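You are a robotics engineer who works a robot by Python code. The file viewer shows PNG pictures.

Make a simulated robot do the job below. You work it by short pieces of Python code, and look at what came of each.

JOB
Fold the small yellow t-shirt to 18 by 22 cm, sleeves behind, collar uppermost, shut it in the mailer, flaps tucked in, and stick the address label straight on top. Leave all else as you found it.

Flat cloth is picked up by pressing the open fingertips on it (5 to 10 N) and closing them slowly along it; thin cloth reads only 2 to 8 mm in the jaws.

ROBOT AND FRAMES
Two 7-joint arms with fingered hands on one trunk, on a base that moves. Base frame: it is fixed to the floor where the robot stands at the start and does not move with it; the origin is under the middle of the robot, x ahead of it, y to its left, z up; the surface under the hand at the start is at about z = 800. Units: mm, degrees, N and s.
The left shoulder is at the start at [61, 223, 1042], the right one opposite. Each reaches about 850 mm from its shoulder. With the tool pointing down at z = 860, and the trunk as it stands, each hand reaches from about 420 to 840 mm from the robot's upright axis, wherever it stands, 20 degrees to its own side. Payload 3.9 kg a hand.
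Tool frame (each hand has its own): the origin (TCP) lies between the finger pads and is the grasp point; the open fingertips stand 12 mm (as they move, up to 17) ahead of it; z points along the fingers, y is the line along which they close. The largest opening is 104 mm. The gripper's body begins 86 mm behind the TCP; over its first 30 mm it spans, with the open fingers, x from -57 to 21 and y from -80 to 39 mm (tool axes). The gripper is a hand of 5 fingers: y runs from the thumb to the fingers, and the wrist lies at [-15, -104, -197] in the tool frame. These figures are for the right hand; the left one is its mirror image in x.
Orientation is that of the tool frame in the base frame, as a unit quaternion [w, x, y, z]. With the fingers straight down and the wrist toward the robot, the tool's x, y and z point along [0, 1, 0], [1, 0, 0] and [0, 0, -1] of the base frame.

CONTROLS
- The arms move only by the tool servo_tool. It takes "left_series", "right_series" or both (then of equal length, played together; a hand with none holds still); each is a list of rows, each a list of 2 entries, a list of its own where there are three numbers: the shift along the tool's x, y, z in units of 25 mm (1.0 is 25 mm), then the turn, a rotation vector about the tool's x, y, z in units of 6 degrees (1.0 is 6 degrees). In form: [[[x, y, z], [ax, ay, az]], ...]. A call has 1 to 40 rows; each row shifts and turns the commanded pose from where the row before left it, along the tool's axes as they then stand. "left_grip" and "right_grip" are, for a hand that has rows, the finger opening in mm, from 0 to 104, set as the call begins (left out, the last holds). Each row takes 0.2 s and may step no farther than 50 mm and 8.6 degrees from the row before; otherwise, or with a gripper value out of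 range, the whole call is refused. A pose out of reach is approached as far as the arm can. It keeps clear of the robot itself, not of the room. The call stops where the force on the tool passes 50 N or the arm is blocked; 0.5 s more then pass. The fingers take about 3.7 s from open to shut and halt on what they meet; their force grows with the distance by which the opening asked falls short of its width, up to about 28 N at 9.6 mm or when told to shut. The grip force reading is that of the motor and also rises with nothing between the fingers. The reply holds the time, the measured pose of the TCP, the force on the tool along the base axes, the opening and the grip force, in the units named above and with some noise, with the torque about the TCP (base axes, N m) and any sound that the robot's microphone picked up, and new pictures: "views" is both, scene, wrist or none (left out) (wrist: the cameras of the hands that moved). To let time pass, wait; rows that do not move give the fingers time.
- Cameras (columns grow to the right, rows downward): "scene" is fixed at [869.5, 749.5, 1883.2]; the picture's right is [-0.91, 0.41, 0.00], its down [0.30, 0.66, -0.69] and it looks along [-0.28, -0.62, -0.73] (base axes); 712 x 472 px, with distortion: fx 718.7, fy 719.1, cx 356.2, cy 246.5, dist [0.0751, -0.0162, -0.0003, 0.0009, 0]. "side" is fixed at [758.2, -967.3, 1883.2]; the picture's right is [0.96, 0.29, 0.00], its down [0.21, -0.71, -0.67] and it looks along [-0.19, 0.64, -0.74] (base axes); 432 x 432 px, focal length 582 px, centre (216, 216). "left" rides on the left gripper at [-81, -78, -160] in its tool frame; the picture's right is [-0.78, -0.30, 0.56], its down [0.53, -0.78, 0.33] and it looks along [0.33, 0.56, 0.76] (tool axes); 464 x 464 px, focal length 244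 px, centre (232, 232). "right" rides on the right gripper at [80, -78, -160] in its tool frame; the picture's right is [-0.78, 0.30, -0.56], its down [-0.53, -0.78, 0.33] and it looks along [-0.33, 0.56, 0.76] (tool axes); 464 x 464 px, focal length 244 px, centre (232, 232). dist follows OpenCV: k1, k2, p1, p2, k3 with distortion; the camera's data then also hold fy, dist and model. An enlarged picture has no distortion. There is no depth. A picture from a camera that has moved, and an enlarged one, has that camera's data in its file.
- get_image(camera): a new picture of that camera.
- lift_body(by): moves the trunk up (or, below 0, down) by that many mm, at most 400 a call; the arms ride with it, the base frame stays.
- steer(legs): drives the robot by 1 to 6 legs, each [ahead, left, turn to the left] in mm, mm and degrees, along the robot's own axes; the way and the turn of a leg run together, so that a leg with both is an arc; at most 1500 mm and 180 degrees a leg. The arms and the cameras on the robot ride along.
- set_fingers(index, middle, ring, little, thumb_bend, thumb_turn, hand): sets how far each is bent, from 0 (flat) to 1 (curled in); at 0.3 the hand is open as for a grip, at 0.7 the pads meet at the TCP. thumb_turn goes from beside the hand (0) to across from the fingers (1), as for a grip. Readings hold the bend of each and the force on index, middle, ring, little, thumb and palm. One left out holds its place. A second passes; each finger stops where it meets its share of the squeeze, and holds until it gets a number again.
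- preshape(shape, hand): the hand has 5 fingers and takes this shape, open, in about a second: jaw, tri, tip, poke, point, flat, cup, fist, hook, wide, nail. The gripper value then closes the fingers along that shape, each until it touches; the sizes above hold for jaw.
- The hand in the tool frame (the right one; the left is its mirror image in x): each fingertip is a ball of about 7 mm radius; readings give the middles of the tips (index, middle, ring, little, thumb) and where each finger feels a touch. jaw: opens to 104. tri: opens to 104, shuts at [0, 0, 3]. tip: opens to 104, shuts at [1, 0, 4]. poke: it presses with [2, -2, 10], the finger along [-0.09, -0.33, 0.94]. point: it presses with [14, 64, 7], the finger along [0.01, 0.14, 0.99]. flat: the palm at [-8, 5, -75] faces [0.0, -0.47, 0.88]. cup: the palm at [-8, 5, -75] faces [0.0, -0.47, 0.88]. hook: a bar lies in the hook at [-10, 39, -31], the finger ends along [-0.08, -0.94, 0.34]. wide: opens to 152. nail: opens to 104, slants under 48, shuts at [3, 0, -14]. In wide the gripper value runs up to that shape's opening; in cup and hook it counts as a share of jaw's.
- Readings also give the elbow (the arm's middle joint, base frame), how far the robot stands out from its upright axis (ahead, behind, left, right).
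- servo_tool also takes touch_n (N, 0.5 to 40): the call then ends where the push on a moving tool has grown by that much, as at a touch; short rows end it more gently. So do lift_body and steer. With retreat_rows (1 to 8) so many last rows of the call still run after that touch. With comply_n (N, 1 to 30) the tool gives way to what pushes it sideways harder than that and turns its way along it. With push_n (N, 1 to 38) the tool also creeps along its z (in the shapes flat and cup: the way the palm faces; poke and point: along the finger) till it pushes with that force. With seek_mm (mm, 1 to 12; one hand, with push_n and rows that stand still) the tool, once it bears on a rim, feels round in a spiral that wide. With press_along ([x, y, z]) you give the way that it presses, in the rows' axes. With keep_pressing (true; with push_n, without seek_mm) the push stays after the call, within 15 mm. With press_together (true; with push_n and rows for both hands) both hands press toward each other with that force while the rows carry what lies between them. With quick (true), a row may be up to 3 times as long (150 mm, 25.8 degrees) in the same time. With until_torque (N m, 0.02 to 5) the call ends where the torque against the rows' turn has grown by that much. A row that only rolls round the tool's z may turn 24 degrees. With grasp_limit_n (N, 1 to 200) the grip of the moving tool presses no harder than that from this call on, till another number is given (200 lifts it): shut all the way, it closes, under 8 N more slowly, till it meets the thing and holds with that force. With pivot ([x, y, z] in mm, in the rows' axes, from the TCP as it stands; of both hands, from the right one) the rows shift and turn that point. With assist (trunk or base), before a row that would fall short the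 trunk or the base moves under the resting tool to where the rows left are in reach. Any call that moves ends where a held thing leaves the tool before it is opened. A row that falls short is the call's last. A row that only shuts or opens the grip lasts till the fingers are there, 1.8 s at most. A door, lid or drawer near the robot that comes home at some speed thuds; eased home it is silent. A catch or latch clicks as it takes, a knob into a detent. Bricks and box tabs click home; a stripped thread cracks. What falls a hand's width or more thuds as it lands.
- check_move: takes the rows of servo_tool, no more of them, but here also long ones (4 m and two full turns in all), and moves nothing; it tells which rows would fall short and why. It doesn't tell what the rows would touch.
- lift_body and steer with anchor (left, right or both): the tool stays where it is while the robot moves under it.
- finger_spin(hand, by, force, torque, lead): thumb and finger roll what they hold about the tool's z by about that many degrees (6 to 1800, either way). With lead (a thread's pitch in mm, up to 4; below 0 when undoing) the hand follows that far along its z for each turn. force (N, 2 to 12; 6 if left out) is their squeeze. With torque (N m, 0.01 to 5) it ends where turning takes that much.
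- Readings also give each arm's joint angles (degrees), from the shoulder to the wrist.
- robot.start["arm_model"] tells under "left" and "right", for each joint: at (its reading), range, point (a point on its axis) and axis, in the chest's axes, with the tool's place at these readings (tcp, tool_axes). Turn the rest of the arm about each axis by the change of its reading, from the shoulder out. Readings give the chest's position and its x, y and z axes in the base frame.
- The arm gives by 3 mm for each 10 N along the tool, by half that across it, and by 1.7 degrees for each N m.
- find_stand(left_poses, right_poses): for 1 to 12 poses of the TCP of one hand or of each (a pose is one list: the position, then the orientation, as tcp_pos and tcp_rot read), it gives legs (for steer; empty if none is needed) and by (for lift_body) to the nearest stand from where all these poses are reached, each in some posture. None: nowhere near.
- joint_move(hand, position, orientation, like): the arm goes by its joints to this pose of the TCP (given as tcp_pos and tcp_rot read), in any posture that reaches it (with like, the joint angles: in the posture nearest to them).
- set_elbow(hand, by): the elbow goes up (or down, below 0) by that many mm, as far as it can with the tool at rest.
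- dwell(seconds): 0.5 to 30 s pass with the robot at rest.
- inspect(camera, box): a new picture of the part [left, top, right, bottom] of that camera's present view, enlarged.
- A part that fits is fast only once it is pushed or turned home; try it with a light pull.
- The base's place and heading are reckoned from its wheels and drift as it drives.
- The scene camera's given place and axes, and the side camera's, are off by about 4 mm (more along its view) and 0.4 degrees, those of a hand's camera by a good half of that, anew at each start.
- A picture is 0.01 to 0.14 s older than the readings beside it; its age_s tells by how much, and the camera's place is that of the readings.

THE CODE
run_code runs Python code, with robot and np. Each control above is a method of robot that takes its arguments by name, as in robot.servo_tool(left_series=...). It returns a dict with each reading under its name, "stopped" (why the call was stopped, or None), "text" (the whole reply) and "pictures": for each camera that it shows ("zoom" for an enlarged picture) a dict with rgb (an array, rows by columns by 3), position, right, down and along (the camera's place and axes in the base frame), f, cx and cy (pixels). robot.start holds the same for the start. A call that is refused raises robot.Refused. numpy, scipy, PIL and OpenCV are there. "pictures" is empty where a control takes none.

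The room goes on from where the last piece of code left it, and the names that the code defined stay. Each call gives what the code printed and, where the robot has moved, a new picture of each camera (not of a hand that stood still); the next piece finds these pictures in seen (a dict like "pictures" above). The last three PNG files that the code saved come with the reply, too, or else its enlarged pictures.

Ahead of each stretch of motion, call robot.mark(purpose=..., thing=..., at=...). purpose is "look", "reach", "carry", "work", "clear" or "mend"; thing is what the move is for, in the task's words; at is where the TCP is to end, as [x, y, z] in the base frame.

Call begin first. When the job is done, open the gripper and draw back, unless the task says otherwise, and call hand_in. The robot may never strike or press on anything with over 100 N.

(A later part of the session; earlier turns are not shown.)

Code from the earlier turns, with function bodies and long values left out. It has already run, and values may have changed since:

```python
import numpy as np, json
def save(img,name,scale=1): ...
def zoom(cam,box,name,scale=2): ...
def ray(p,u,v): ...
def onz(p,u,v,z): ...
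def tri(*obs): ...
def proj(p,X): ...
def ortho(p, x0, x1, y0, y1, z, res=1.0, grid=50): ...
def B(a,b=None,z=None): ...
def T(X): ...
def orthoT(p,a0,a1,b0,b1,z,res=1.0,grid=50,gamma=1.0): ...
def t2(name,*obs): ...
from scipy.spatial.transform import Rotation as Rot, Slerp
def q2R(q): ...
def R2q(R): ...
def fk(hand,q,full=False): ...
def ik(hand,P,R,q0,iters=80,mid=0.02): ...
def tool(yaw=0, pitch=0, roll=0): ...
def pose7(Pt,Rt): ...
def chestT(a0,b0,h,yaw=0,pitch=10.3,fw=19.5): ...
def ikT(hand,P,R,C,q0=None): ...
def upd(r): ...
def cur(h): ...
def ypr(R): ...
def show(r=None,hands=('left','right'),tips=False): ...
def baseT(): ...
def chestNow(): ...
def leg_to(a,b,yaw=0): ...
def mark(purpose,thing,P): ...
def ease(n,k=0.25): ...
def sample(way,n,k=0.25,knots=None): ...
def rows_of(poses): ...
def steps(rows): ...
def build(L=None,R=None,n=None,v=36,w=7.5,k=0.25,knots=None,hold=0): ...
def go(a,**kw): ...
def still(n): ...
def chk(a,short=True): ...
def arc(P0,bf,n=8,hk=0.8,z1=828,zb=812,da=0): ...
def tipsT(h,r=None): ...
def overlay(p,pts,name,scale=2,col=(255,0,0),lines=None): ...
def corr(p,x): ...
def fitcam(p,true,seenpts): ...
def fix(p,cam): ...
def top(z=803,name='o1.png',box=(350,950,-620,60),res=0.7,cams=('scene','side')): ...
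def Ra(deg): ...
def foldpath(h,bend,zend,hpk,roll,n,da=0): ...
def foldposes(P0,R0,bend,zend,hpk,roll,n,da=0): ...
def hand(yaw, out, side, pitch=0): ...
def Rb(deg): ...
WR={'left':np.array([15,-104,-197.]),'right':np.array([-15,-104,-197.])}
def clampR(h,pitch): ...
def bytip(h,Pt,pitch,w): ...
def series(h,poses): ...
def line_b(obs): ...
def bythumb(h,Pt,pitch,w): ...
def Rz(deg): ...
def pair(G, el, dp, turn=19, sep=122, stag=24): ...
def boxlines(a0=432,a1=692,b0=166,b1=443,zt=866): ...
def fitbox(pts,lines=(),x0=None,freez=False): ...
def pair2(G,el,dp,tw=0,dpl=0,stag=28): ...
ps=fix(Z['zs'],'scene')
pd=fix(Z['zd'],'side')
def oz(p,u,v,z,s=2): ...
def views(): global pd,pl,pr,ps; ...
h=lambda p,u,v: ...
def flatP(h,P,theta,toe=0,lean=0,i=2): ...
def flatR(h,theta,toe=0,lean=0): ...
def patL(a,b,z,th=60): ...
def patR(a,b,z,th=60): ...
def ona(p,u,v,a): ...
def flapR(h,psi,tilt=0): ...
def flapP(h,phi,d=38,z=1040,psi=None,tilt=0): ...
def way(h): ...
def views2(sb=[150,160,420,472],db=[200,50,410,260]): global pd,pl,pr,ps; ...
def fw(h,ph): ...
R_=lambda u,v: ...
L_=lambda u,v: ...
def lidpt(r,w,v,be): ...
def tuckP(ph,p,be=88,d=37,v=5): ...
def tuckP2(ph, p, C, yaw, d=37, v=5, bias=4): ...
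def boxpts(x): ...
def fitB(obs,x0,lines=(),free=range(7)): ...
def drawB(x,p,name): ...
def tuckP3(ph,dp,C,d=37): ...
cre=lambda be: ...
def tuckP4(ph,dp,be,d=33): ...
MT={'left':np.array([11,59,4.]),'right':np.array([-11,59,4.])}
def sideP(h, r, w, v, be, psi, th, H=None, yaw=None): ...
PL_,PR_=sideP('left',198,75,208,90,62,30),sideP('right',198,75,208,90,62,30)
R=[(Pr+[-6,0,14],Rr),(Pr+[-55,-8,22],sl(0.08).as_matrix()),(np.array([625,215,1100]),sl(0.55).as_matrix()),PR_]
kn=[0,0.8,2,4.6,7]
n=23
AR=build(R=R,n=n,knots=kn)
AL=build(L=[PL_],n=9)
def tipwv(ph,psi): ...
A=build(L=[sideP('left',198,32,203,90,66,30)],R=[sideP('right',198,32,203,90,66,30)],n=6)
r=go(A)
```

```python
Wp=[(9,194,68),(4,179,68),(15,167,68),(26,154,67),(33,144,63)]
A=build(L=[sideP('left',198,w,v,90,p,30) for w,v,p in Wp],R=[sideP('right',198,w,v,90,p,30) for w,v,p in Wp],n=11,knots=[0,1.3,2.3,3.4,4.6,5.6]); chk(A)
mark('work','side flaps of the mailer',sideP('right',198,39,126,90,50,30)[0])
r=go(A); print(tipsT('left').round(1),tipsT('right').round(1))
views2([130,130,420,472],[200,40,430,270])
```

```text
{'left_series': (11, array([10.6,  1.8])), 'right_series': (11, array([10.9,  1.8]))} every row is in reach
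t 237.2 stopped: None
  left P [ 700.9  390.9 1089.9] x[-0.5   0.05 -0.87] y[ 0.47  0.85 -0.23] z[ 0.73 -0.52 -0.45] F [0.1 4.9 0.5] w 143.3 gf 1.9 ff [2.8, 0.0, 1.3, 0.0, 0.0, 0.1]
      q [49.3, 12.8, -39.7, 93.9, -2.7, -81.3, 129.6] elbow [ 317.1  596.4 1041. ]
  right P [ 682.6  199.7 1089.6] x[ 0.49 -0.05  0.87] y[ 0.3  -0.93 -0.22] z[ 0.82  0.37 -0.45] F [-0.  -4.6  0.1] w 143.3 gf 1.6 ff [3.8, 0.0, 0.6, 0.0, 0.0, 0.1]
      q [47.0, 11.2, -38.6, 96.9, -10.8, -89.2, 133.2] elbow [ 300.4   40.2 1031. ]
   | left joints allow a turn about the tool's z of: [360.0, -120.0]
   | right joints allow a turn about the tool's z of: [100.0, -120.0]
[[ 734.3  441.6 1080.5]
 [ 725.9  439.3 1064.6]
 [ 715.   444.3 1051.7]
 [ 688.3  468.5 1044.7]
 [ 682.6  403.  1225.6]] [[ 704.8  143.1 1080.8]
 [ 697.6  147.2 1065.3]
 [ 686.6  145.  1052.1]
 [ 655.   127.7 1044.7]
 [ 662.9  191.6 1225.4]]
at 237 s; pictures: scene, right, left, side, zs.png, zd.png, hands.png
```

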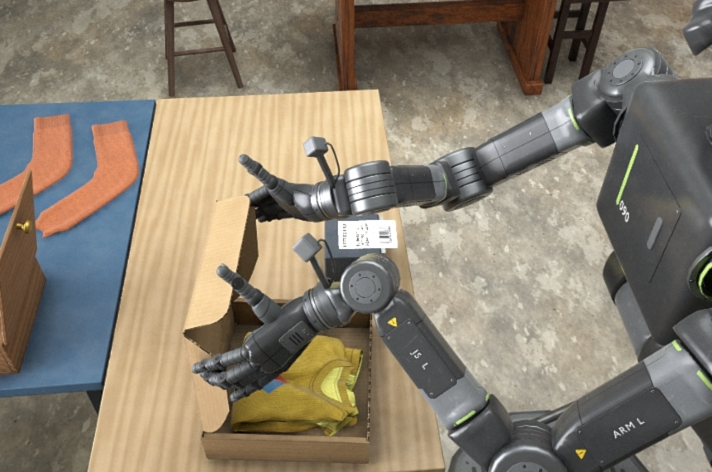

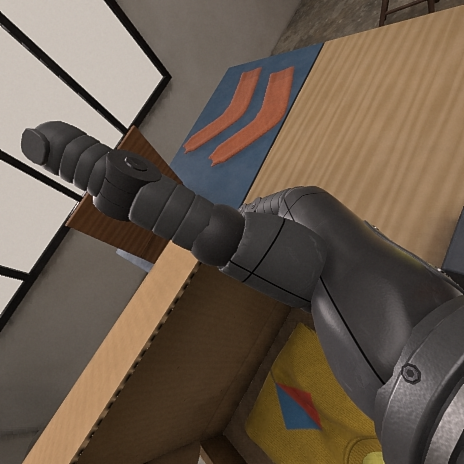

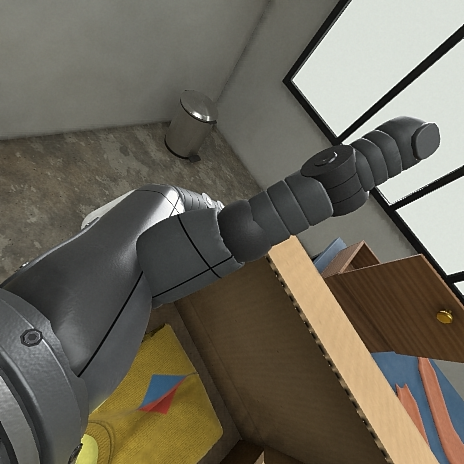

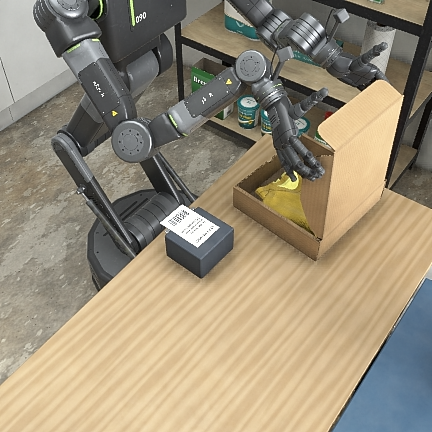

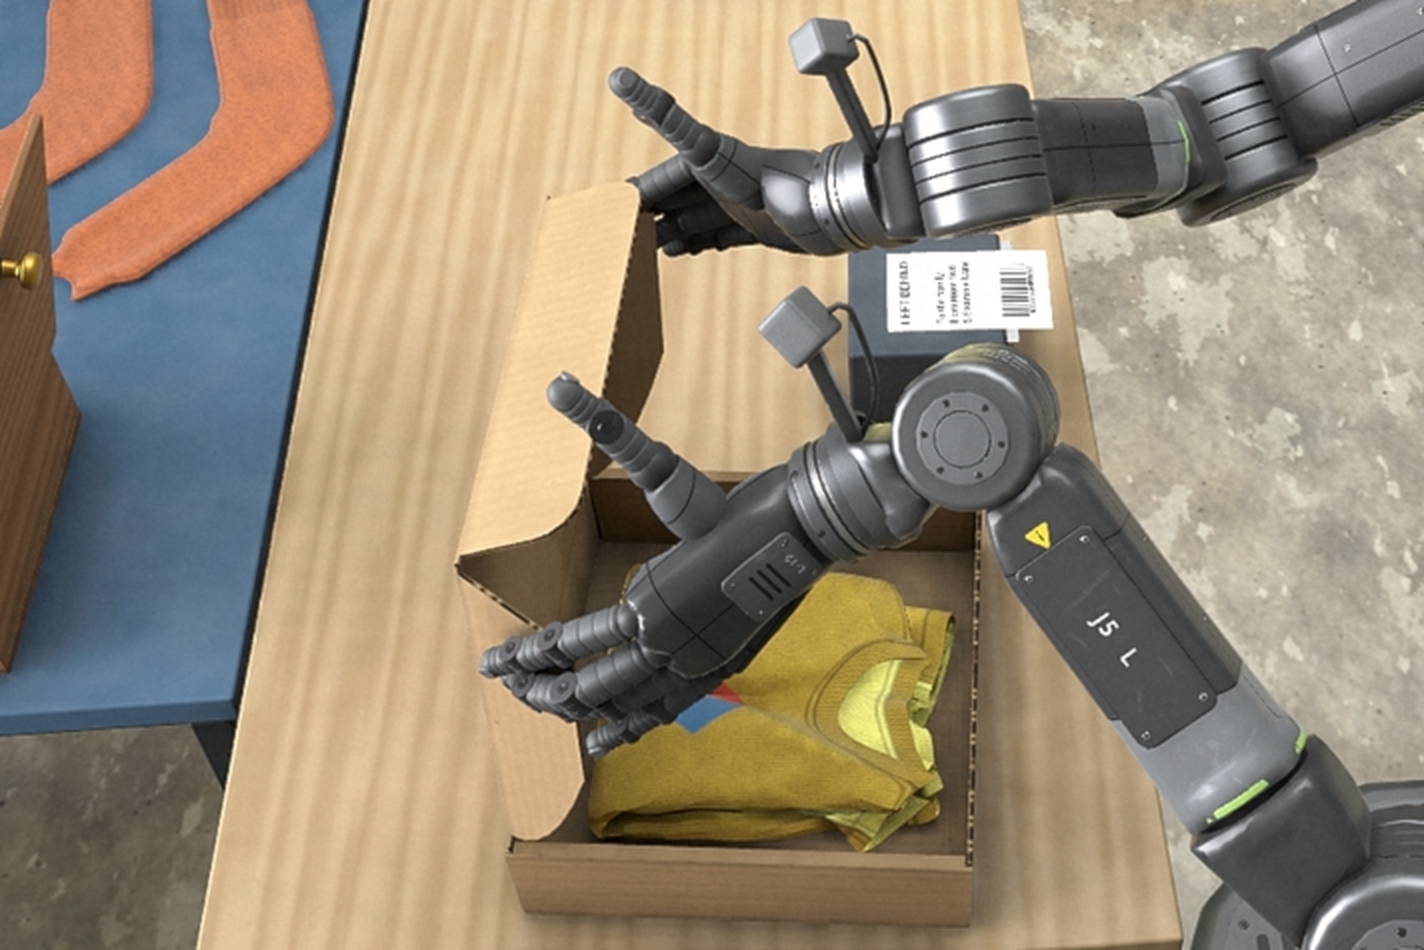

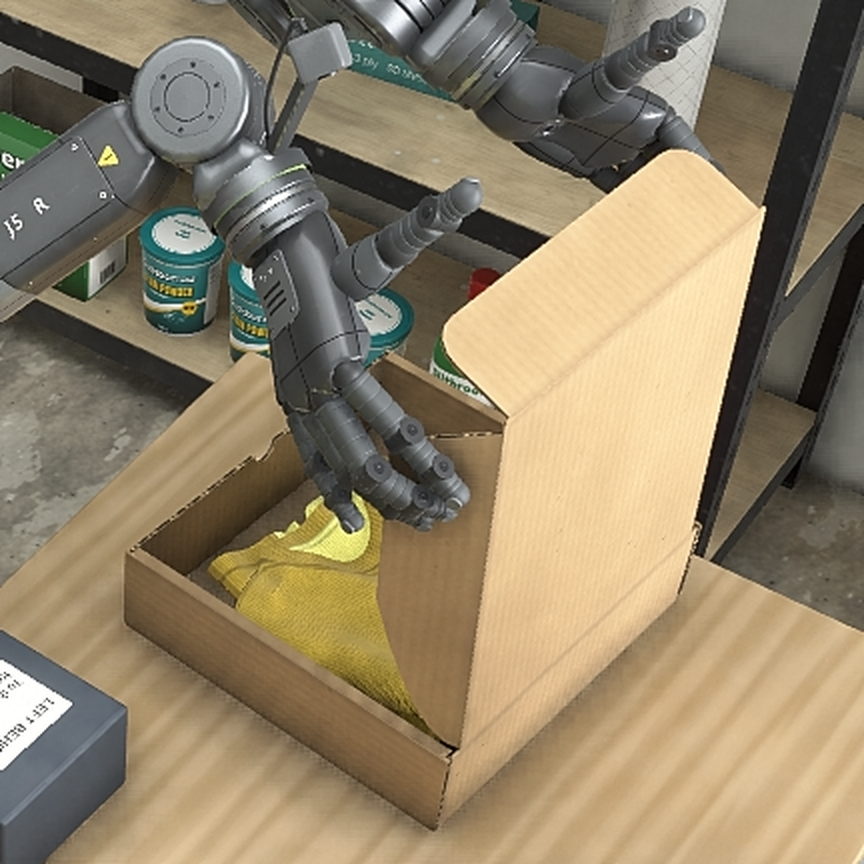

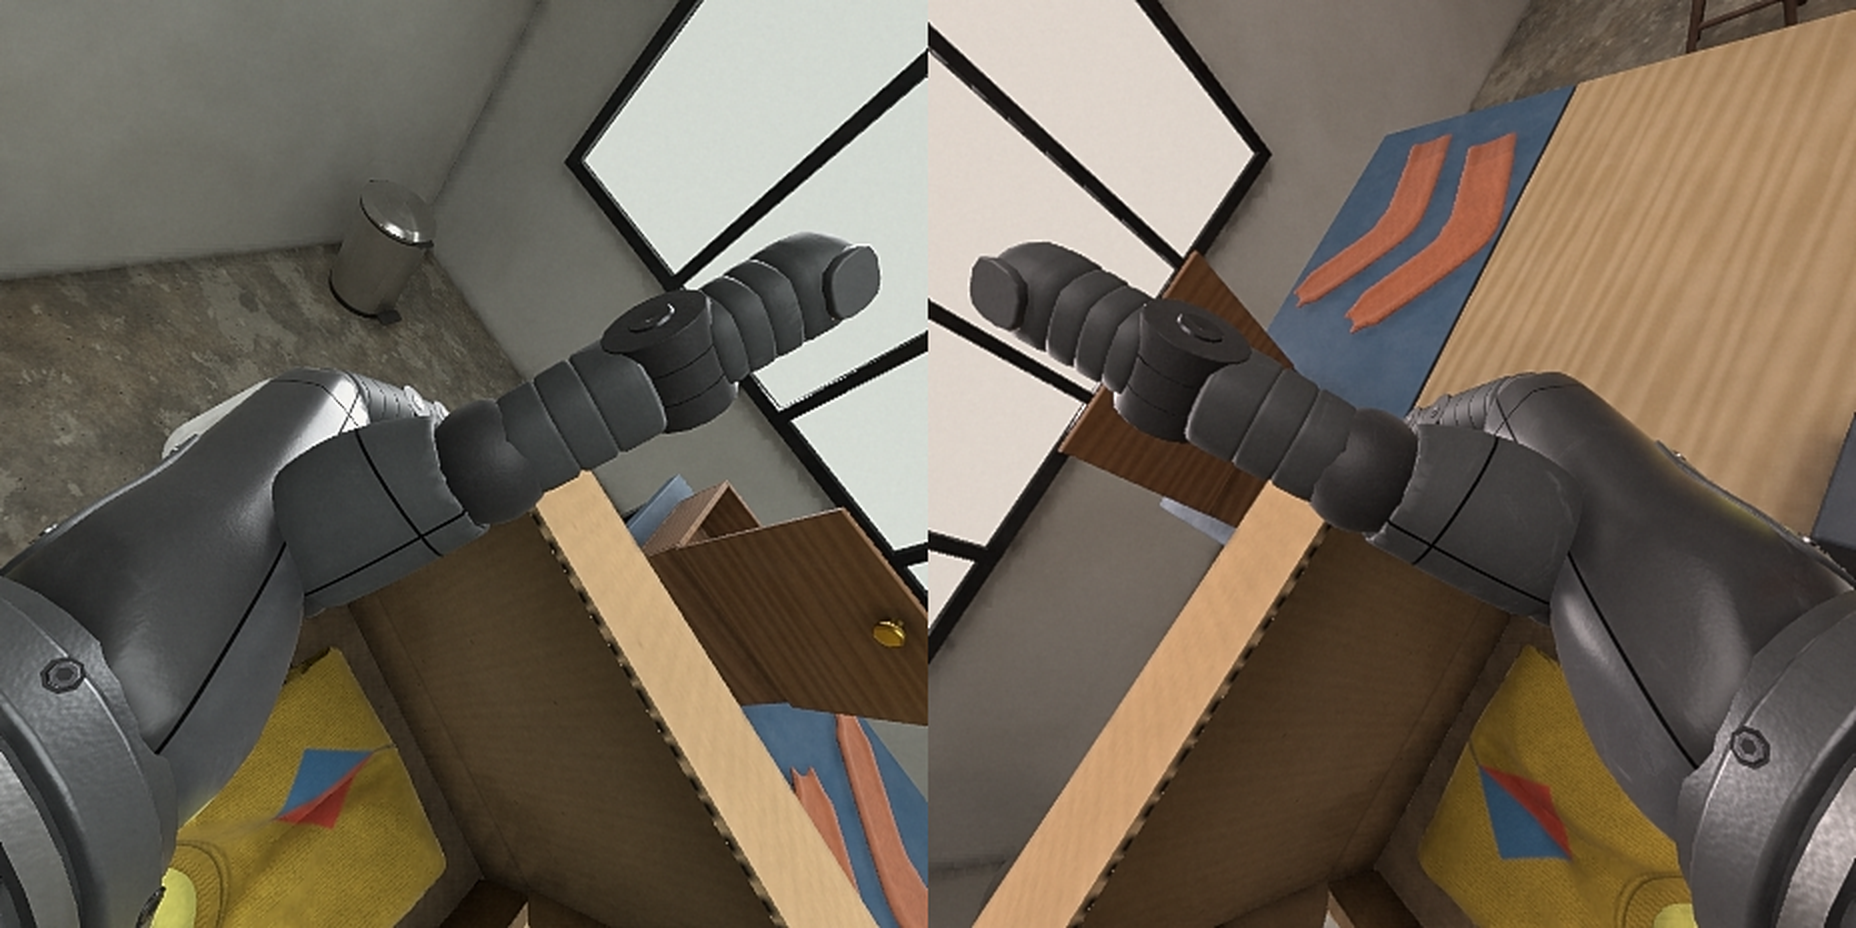

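```python
xb=fitB([(ps,'BLr',508,852),(ps,'BLb',523,911),(ps,'LCL',457,566),(ps,'FBL',585,780),(ps,'LCR',549,200),(ps,'FBR',663,350),(ps,'FLr',973,864),(ps,'FLb',970,920),(pd,'FRr',126,555),(pd,'FRb',126,625),(pd,'BRb',435,829),(pd,'BRr',450,752),(pd,'BLr',698,525),(pd,'BLb',682,595),(pd,'LCR',508,418),(pd,'FBR',377,597),(pd,'LCL',764,208)],[745,290,-6,87,65,60,60],lines=[(ps,'TL','TR',590,450),(ps,'TL','TR',635,235),(pd,'TL','TR',475,298),(pd,'TL','TR',640,172)])
def tolid(P,x):
    q=(np.atleast_2d(P)-[x[0],x[1],867])@Rz(x[2]); b=np.radians(x[3])
    return np.c_[-q[:,0]*np.cos(b)+q[:,2]*np.sin(b),-q[:,0]*np.sin(b)-q[:,2]*np.cos(b),q[:,1]].round(1)
print(tolid(tipsT('left'),xb),tolid(tipsT('right'),xb))
```

```text
Ha,Hb,yaw,beta,tuck,flapL,flapR [746.4, 286.1, -6.2, 87.0, 68.4, 63.5, 68.2] res [-1, 5, 2, 3, -1, -3, -3, -2, -4, -4, -3, -2, 0, 5, 1, 6, 0, -1, -2, -2, 0, 2, 0, 11, 0, 0, -5, 0, -2, 3, 2, -2, -3, -3, -2, 1, 0, -4]
[[214.7  17.6 153.3]
 [199.3  26.5 150.1]
 [187.   38.6 153.9]
 [181.6  68.  175.1]
 [362.1  57.1 109.4]] [[ 214.9   14.8 -146.6]
 [ 199.8   23.2 -143.4]
 [ 187.2   34.6 -146.7]
 [ 181.4   64.4 -167.3]
 [ 361.8   54.  -102.9]]
at 237 s; pictures: none, as the robot has not moved
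```

```python
BX=dict(H=np.array([746.4,288.5,867.]),yaw=-6.0)
print(sideP('left',199.5,25,146.7,87,63,30)[0],cur('left')[0],sideP('right',199.5,25,146.7,87,63,30)[0],cur('right')[0])
Wp=[(31,138,57),(35.5,128,50)]
A=build(L=[sideP('left',199,w,v,87,p,30) for w,v,p in Wp],R=[sideP('right',199,w,v,87,p,30) for w,v,p in Wp],n=6,knots=[0,1,2.1]); chk(A)
r=go(A); 
views2([130,130,420,472],[200,40,430,270])
```

```text
[ 700.5  389.8 1089.6] [ 700.9  390.9 1089.9] [ 680.5  199.  1089.6] [ 682.6  199.7 1089.6]
{'left_series': (6, array([5.3, 3. ])), 'right_series': (6, array([5.7, 2.8]))} every row is in reach
t 238.9 stopped: None
  left P [ 680.5  382.8 1094. ] x[-0.49  0.05 -0.87] y[ 0.63  0.71 -0.32] z[ 0.6  -0.7  -0.38] F [1.5 7.3 0.4] w 143.3 gf 3.8 ff [4.8, 2.1, 0.0, 0.0, 0.0, 0.0]
      q [45.6, 17.6, -34.9, 99.6, 11.3, -73.4, 122.9] elbow [ 300.2  625.4 1031. ]
  right P [ 662.4  209.3 1093.9] x[ 0.5  -0.05  0.86] y[ 0.47 -0.82 -0.32] z[ 0.73  0.56 -0.39] F [-1.4 -7.8  0.5] w 143.3 gf 3.8 ff [1.6, 3.2, 2.3, 0.0, 0.0, 0.0]
      q [43.0, 15.9, -34.1, 104.4, 1.6, -82.4, 129.4] elbow [ 281.8   12.1 1019. ]
   | left joints allow a turn about the tool's z of: [360.0, -110.0]
   | right joints allow a turn about the tool's z of: [90.0, -360.0]
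at 239 s; pictures: scene, right, left, side, zs.png, zd.png, hands.png
```

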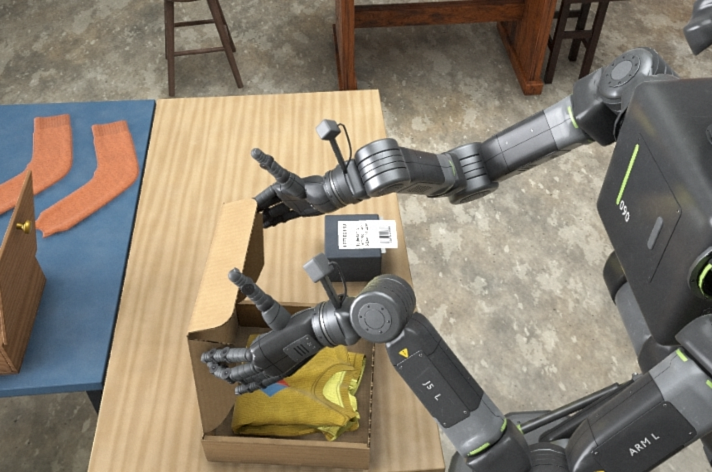

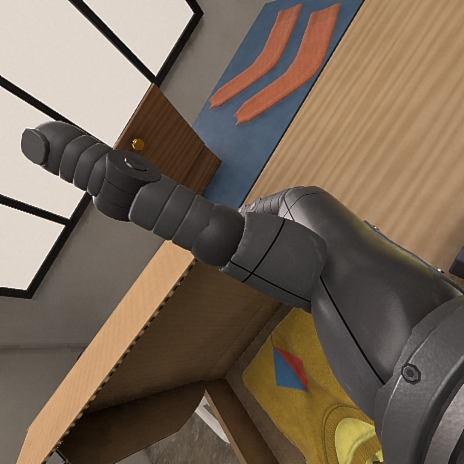

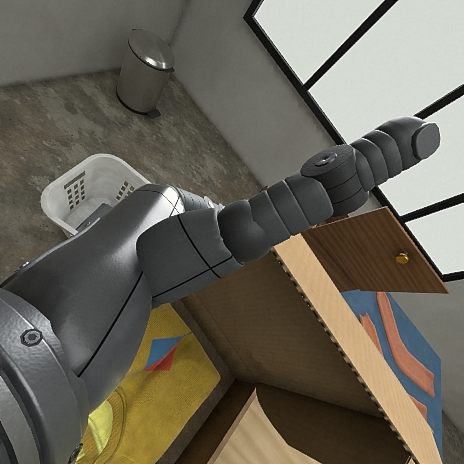

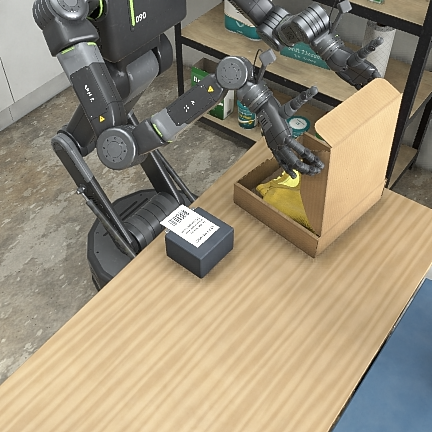

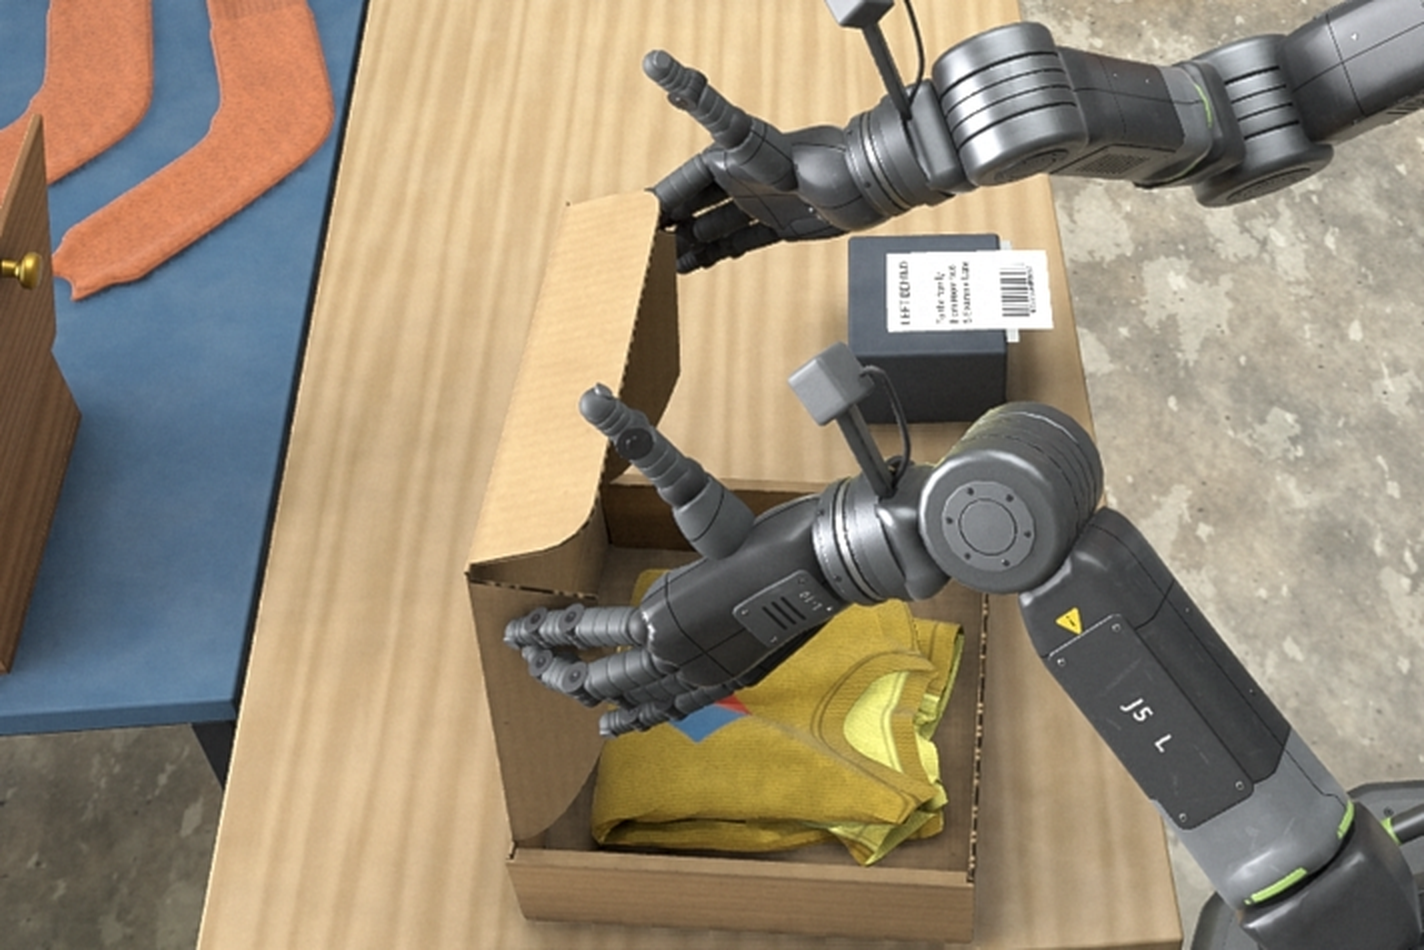

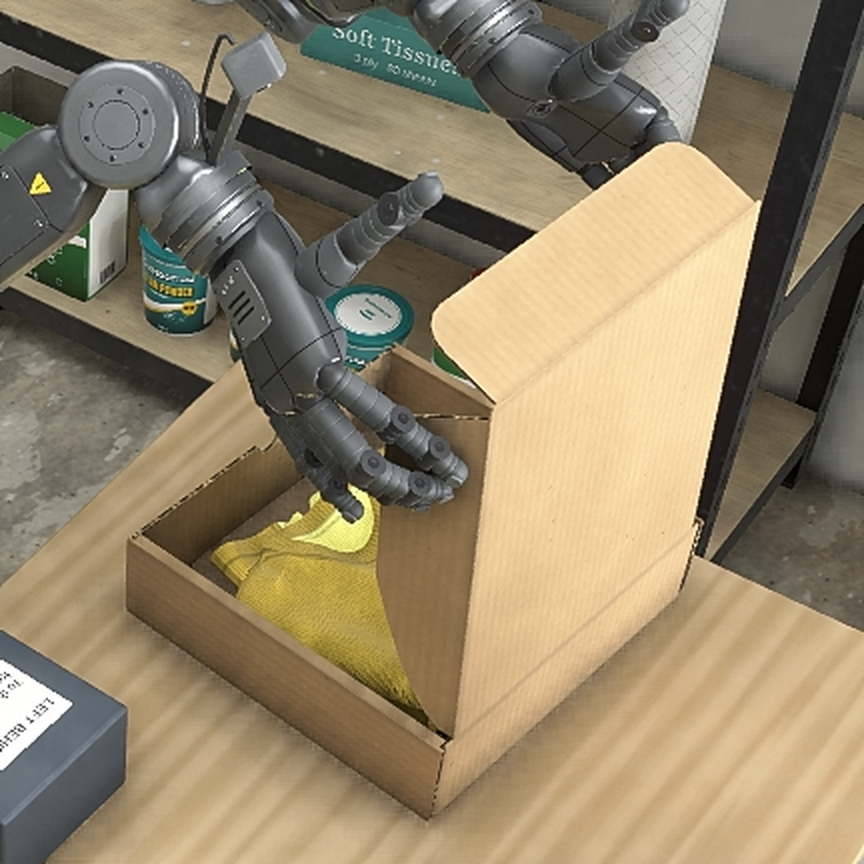

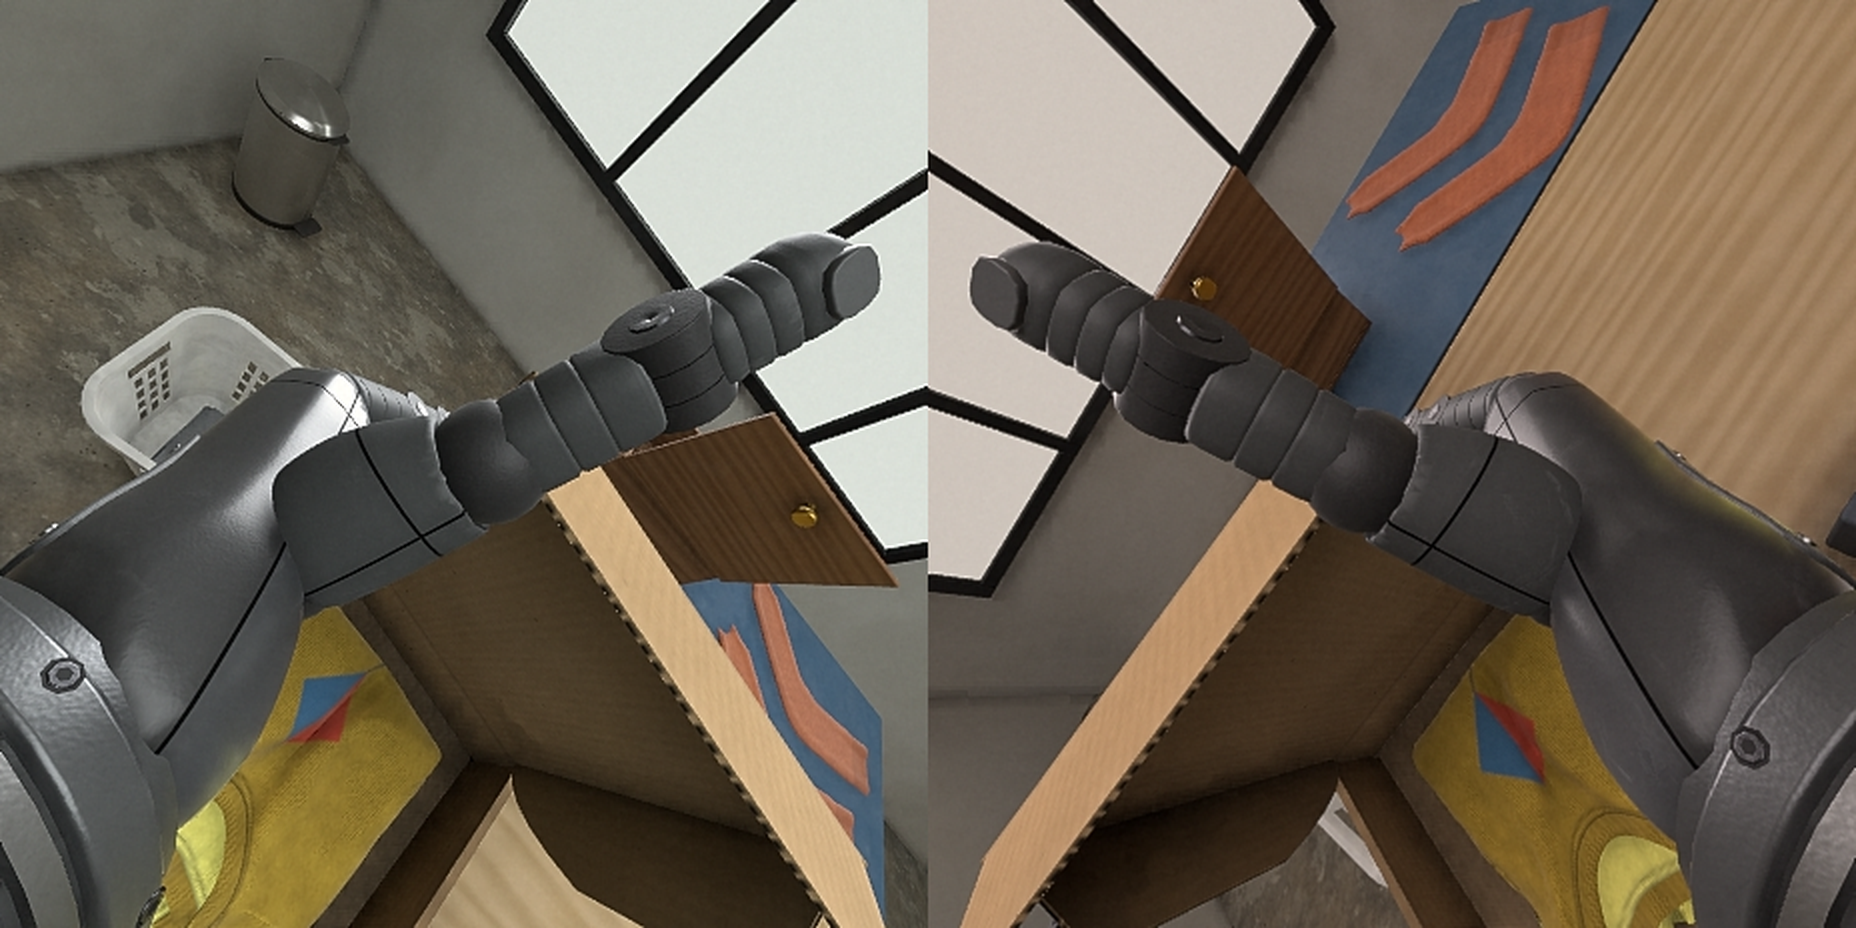

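```python
xb=fitB([(ps,'BLr',507,856),(ps,'BLb',522,916),(ps,'LCL',467,572),(ps,'FTL',594,596),(ps,'FBL',600,765),(ps,'LCR',567,204),(ps,'FBR',680,372),(ps,'FLr',972,880),(ps,'FLb',970,940),(pd,'FRr',128,541),(pd,'FRb',128,611),(pd,'BRb',428,818),(pd,'BRr',443,743),(pd,'FLr',396,344),(pd,'BLr',700,520),(pd,'BLb',684,592),(pd,'LCR',494,406),(pd,'FBR',376,572),(pd,'LCL',760,200)],[745,290,-8,87,65,90,90],lines=[(ps,'TL','TR',598,465),(ps,'TL','TR',650,250),(pd,'TL','TR',470,280),(pd,'TL','TR',630,165)])
print(tolid(tipsT('left'),xb),tolid(tipsT('right'),xb))
za=zoom('left',[220,360,440,464],'za',2); zb=zoom('right',[30,360,250,464],'zb',2)
```

```text
Ha,Hb,yaw,beta,tuck,flapL,flapR [743.0, 289.8, -7.8, 86.0, 65.4, 89.6, 79.6] res [-1, 6, 2, 3, -3, -2, -3, 19, 4, -20, -2, -2, -3, -2, 0, 7, 1, 3, 0, -2, -2, -2, 1, 3, -1, 10, -3, 1, 1, 3, -5, 1, -3, 2, 2, -1, -3, -1, -2, 1, 0, -2]
[[214.4  22.7 130.6]
 [199.5  31.3 130.4]
 [188.   42.5 130. ]
 [178.9  69.4 156.6]
 [366.   66.  111.9]] [[ 213.6   15.1 -135.8]
 [ 198.2   22.3 -136.8]
 [ 187.    34.8 -137.9]
 [ 178.4   60.7 -162.1]
 [ 365.5   56.4 -120. ]]
at 239 s; pictures: za.png, zb.png
```

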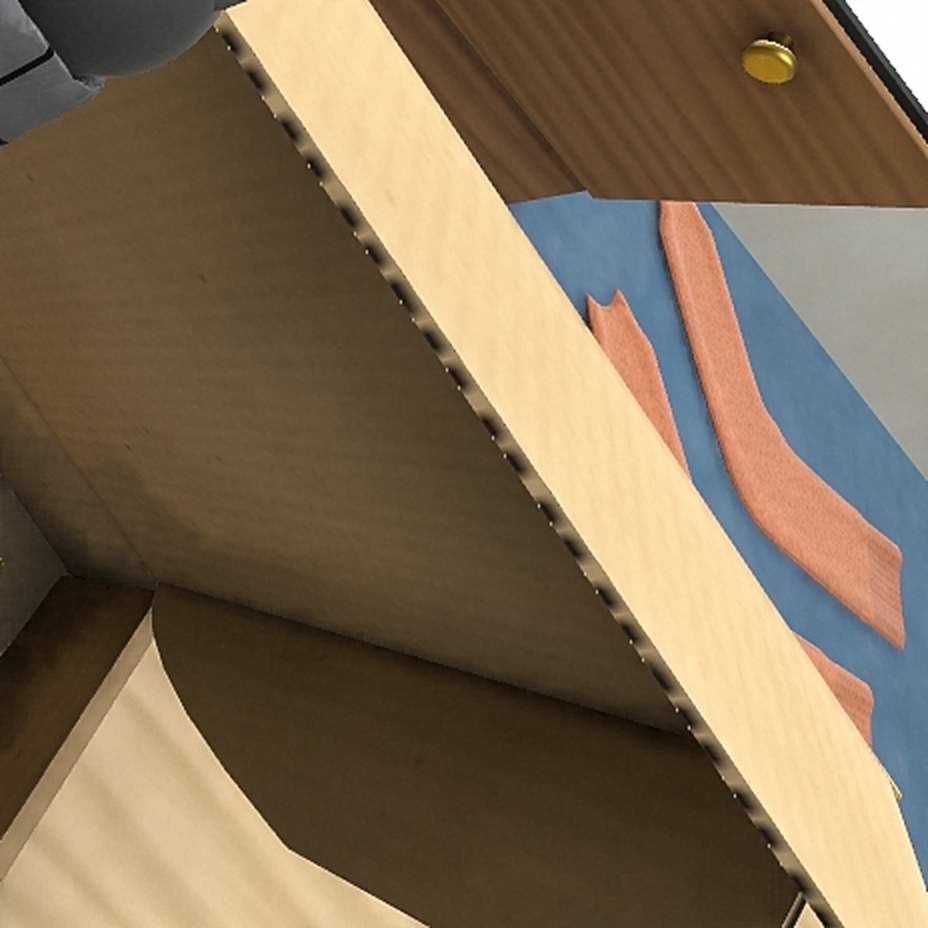

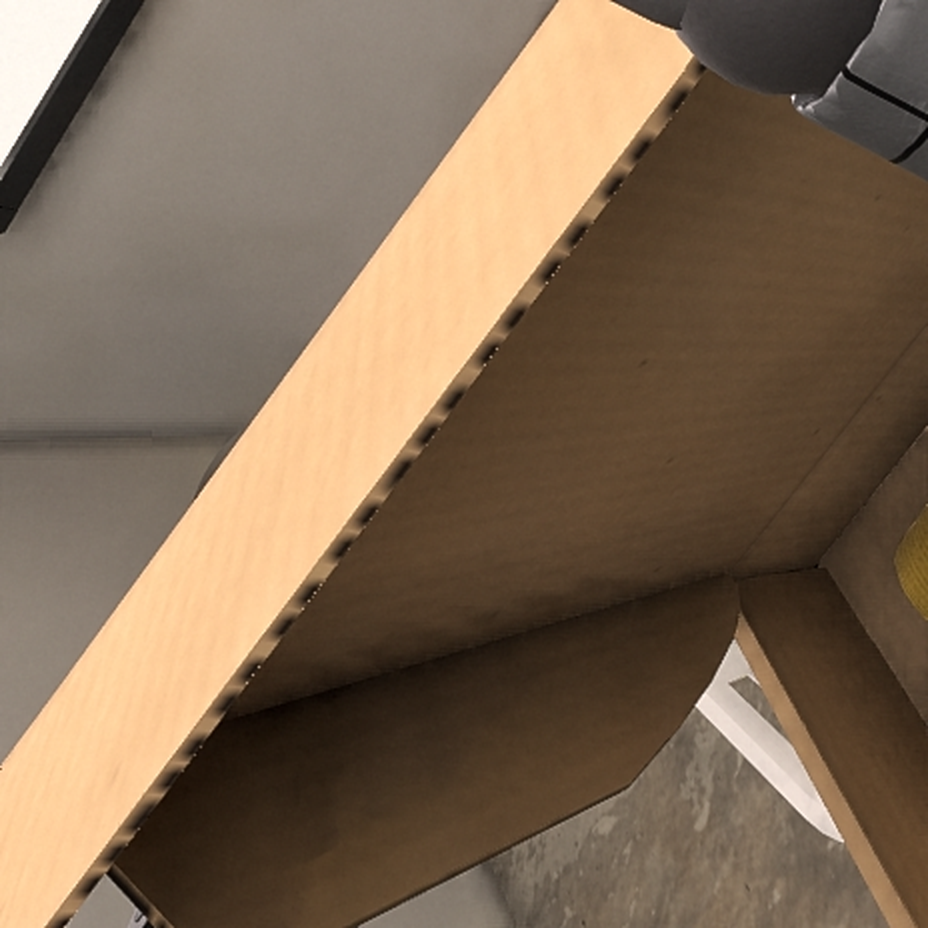

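```python
BX=dict(H=np.array([743.,289.8,867.]),yaw=-7.8)
def sideP2(h,r,w,v,be,psi,rel,toe,H=None,yaw=None):
    s=1 if h=='left' else -1; H=BX['H'] if H is None else np.array(H,float); yaw=BX['yaw'] if yaw is None else yaw
    Rl_=Rz(yaw)@Rot.from_euler('y',-(90-be),degrees=True).as_matrix()
    tip=H+Rl_@np.array([-w,s*v,r])
    R_=Rl_@Rz(s*toe)@Rot.from_euler('y',rel,degrees=True).as_matrix()@flapR(h,psi,0)
    return (tip-R_@MT[h],R_)
nom={hh:tolid(cur(hh)[0]+cur(hh)[1]@MT[hh],xb)[0] for hh in ('left','right')}; print(nom)
def seq(hh,steps_):
    r_,w_,v_=nom[hh]; out=[]
    for be,rel,toe,psi,dv,dr in steps_:
        out.append(sideP2(hh,r_+dr,w_,abs(v_)+dv,be,psi,rel,toe))
    return out
print(seq('left',[(86,34,2,50,0,0)])[0][0],cur('left')[0]); print(seq('right',[(86,34,-2,50,0,0)])[0][0],cur('right')[0])
L=seq('left',[(84,35,5,45,-2.5,-0.5),(78,38,6,43,-4,-1),(70,43,6,43,-4,-1.5),(62,48,6,43,-4,-1.5),(54,53,6,43,-4,-1.5)])
R=seq('right',[(84,35,7,42,-2.5,-0.5),(78,38,12,38,-4,-1),(70,43,12,38,-4,-1.5),(62,48,12,38,-4,-1.5),(54,53,12,38,-4,-1.5)])
A=build(L=L,R=R,n=15,knots=[0,1.4,2.6,3.6,4.6,5.6]); chk(A)
print([(w[0]+w[1]@WR['left']).round() for w in L],[(w[0]+w[1]@WR['right']).round() for w in R])
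```

```text
{'left': array([200.1,  32.2, 127.6]), 'right': array([ 199.2,   24.1, -132.7])}
[ 680.5  383.2 1094.5] [ 680.5  382.8 1094. ]
[ 661.9  209.  1094. ] [ 662.4  209.3 1093.9]
{'left_series': (15, array([15.2,  1.5])), 'right_series': (15, array([15.3,  1.9]))} every row is in reach
[array([ 482.,  460., 1183.]), array([ 457.,  468., 1163.]), array([ 427.,  474., 1138.]), array([ 399.,  479., 1110.]), array([ 375.,  484., 1078.])] [array([ 452.,  184., 1182.]), array([ 426.,  188., 1161.]), array([ 395.,  190., 1137.]), array([ 366.,  190., 1109.]), array([ 341.,  190., 1078.])]
at 239 s; pictures: scene, side
```

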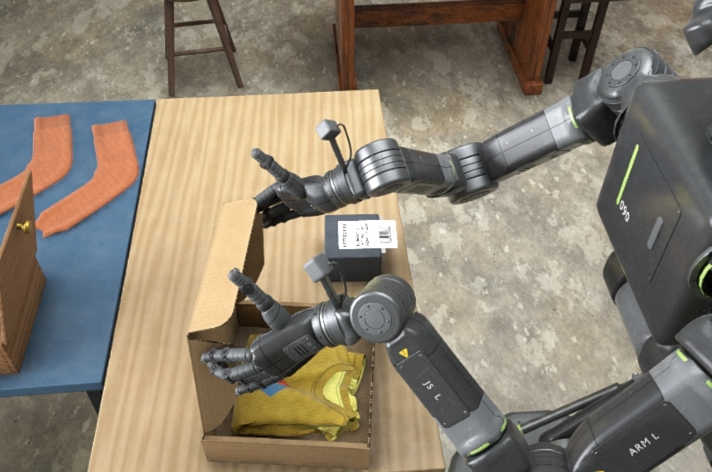

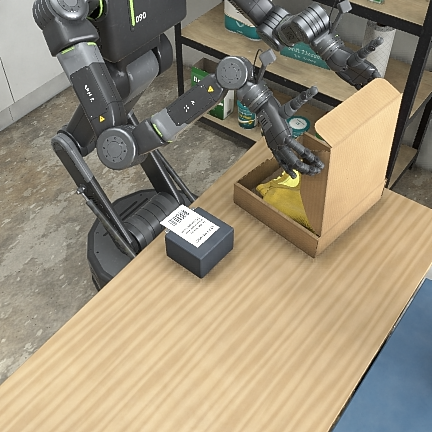

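```python
mark('work','lid of the mailer',R[-1][0])
r=go(A); 
views2([170,180,460,472],[190,90,380,280])
```

```text
t 242.6 stopped: None
  left P [ 574.7  398.  1035.6] x[-0.3  -0.04 -0.95] y[ 0.73  0.63 -0.26] z[ 0.61 -0.78 -0.15] F [-0.2  5.3  0.5] w 143.3 gf 2.7 ff [2.3, 2.4, 0.0, 0.0, 0.1, 0.0]
      q [17.1, 25.8, -31.2, 119.0, -3.6, -51.5, 131.7] elbow [167.  672.7 959. ]
  right P [ 557.3  223.5 1042.3] x[ 0.25 -0.2   0.95] y[ 0.54 -0.78 -0.31] z[ 0.8   0.59 -0.08] F [ 1.1 -6.1  1.5] w 142.8 gf 2.4 ff [0.7, 2.6, 2.3, 0.0, 0.1, 0.1]
      q [15.7, 20.0, -37.4, 121.9, -24.8, -64.2, 148.2] elbow [151.4  -6.6 945. ]
   | left joints allow a turn about the tool's z of: [330.0, -110.0]
   | right joints allow a turn about the tool's z of: [100.0, -320.0]
at 243 s; pictures: scene, right, left, side, zs.png, zd.png, hands.png
```

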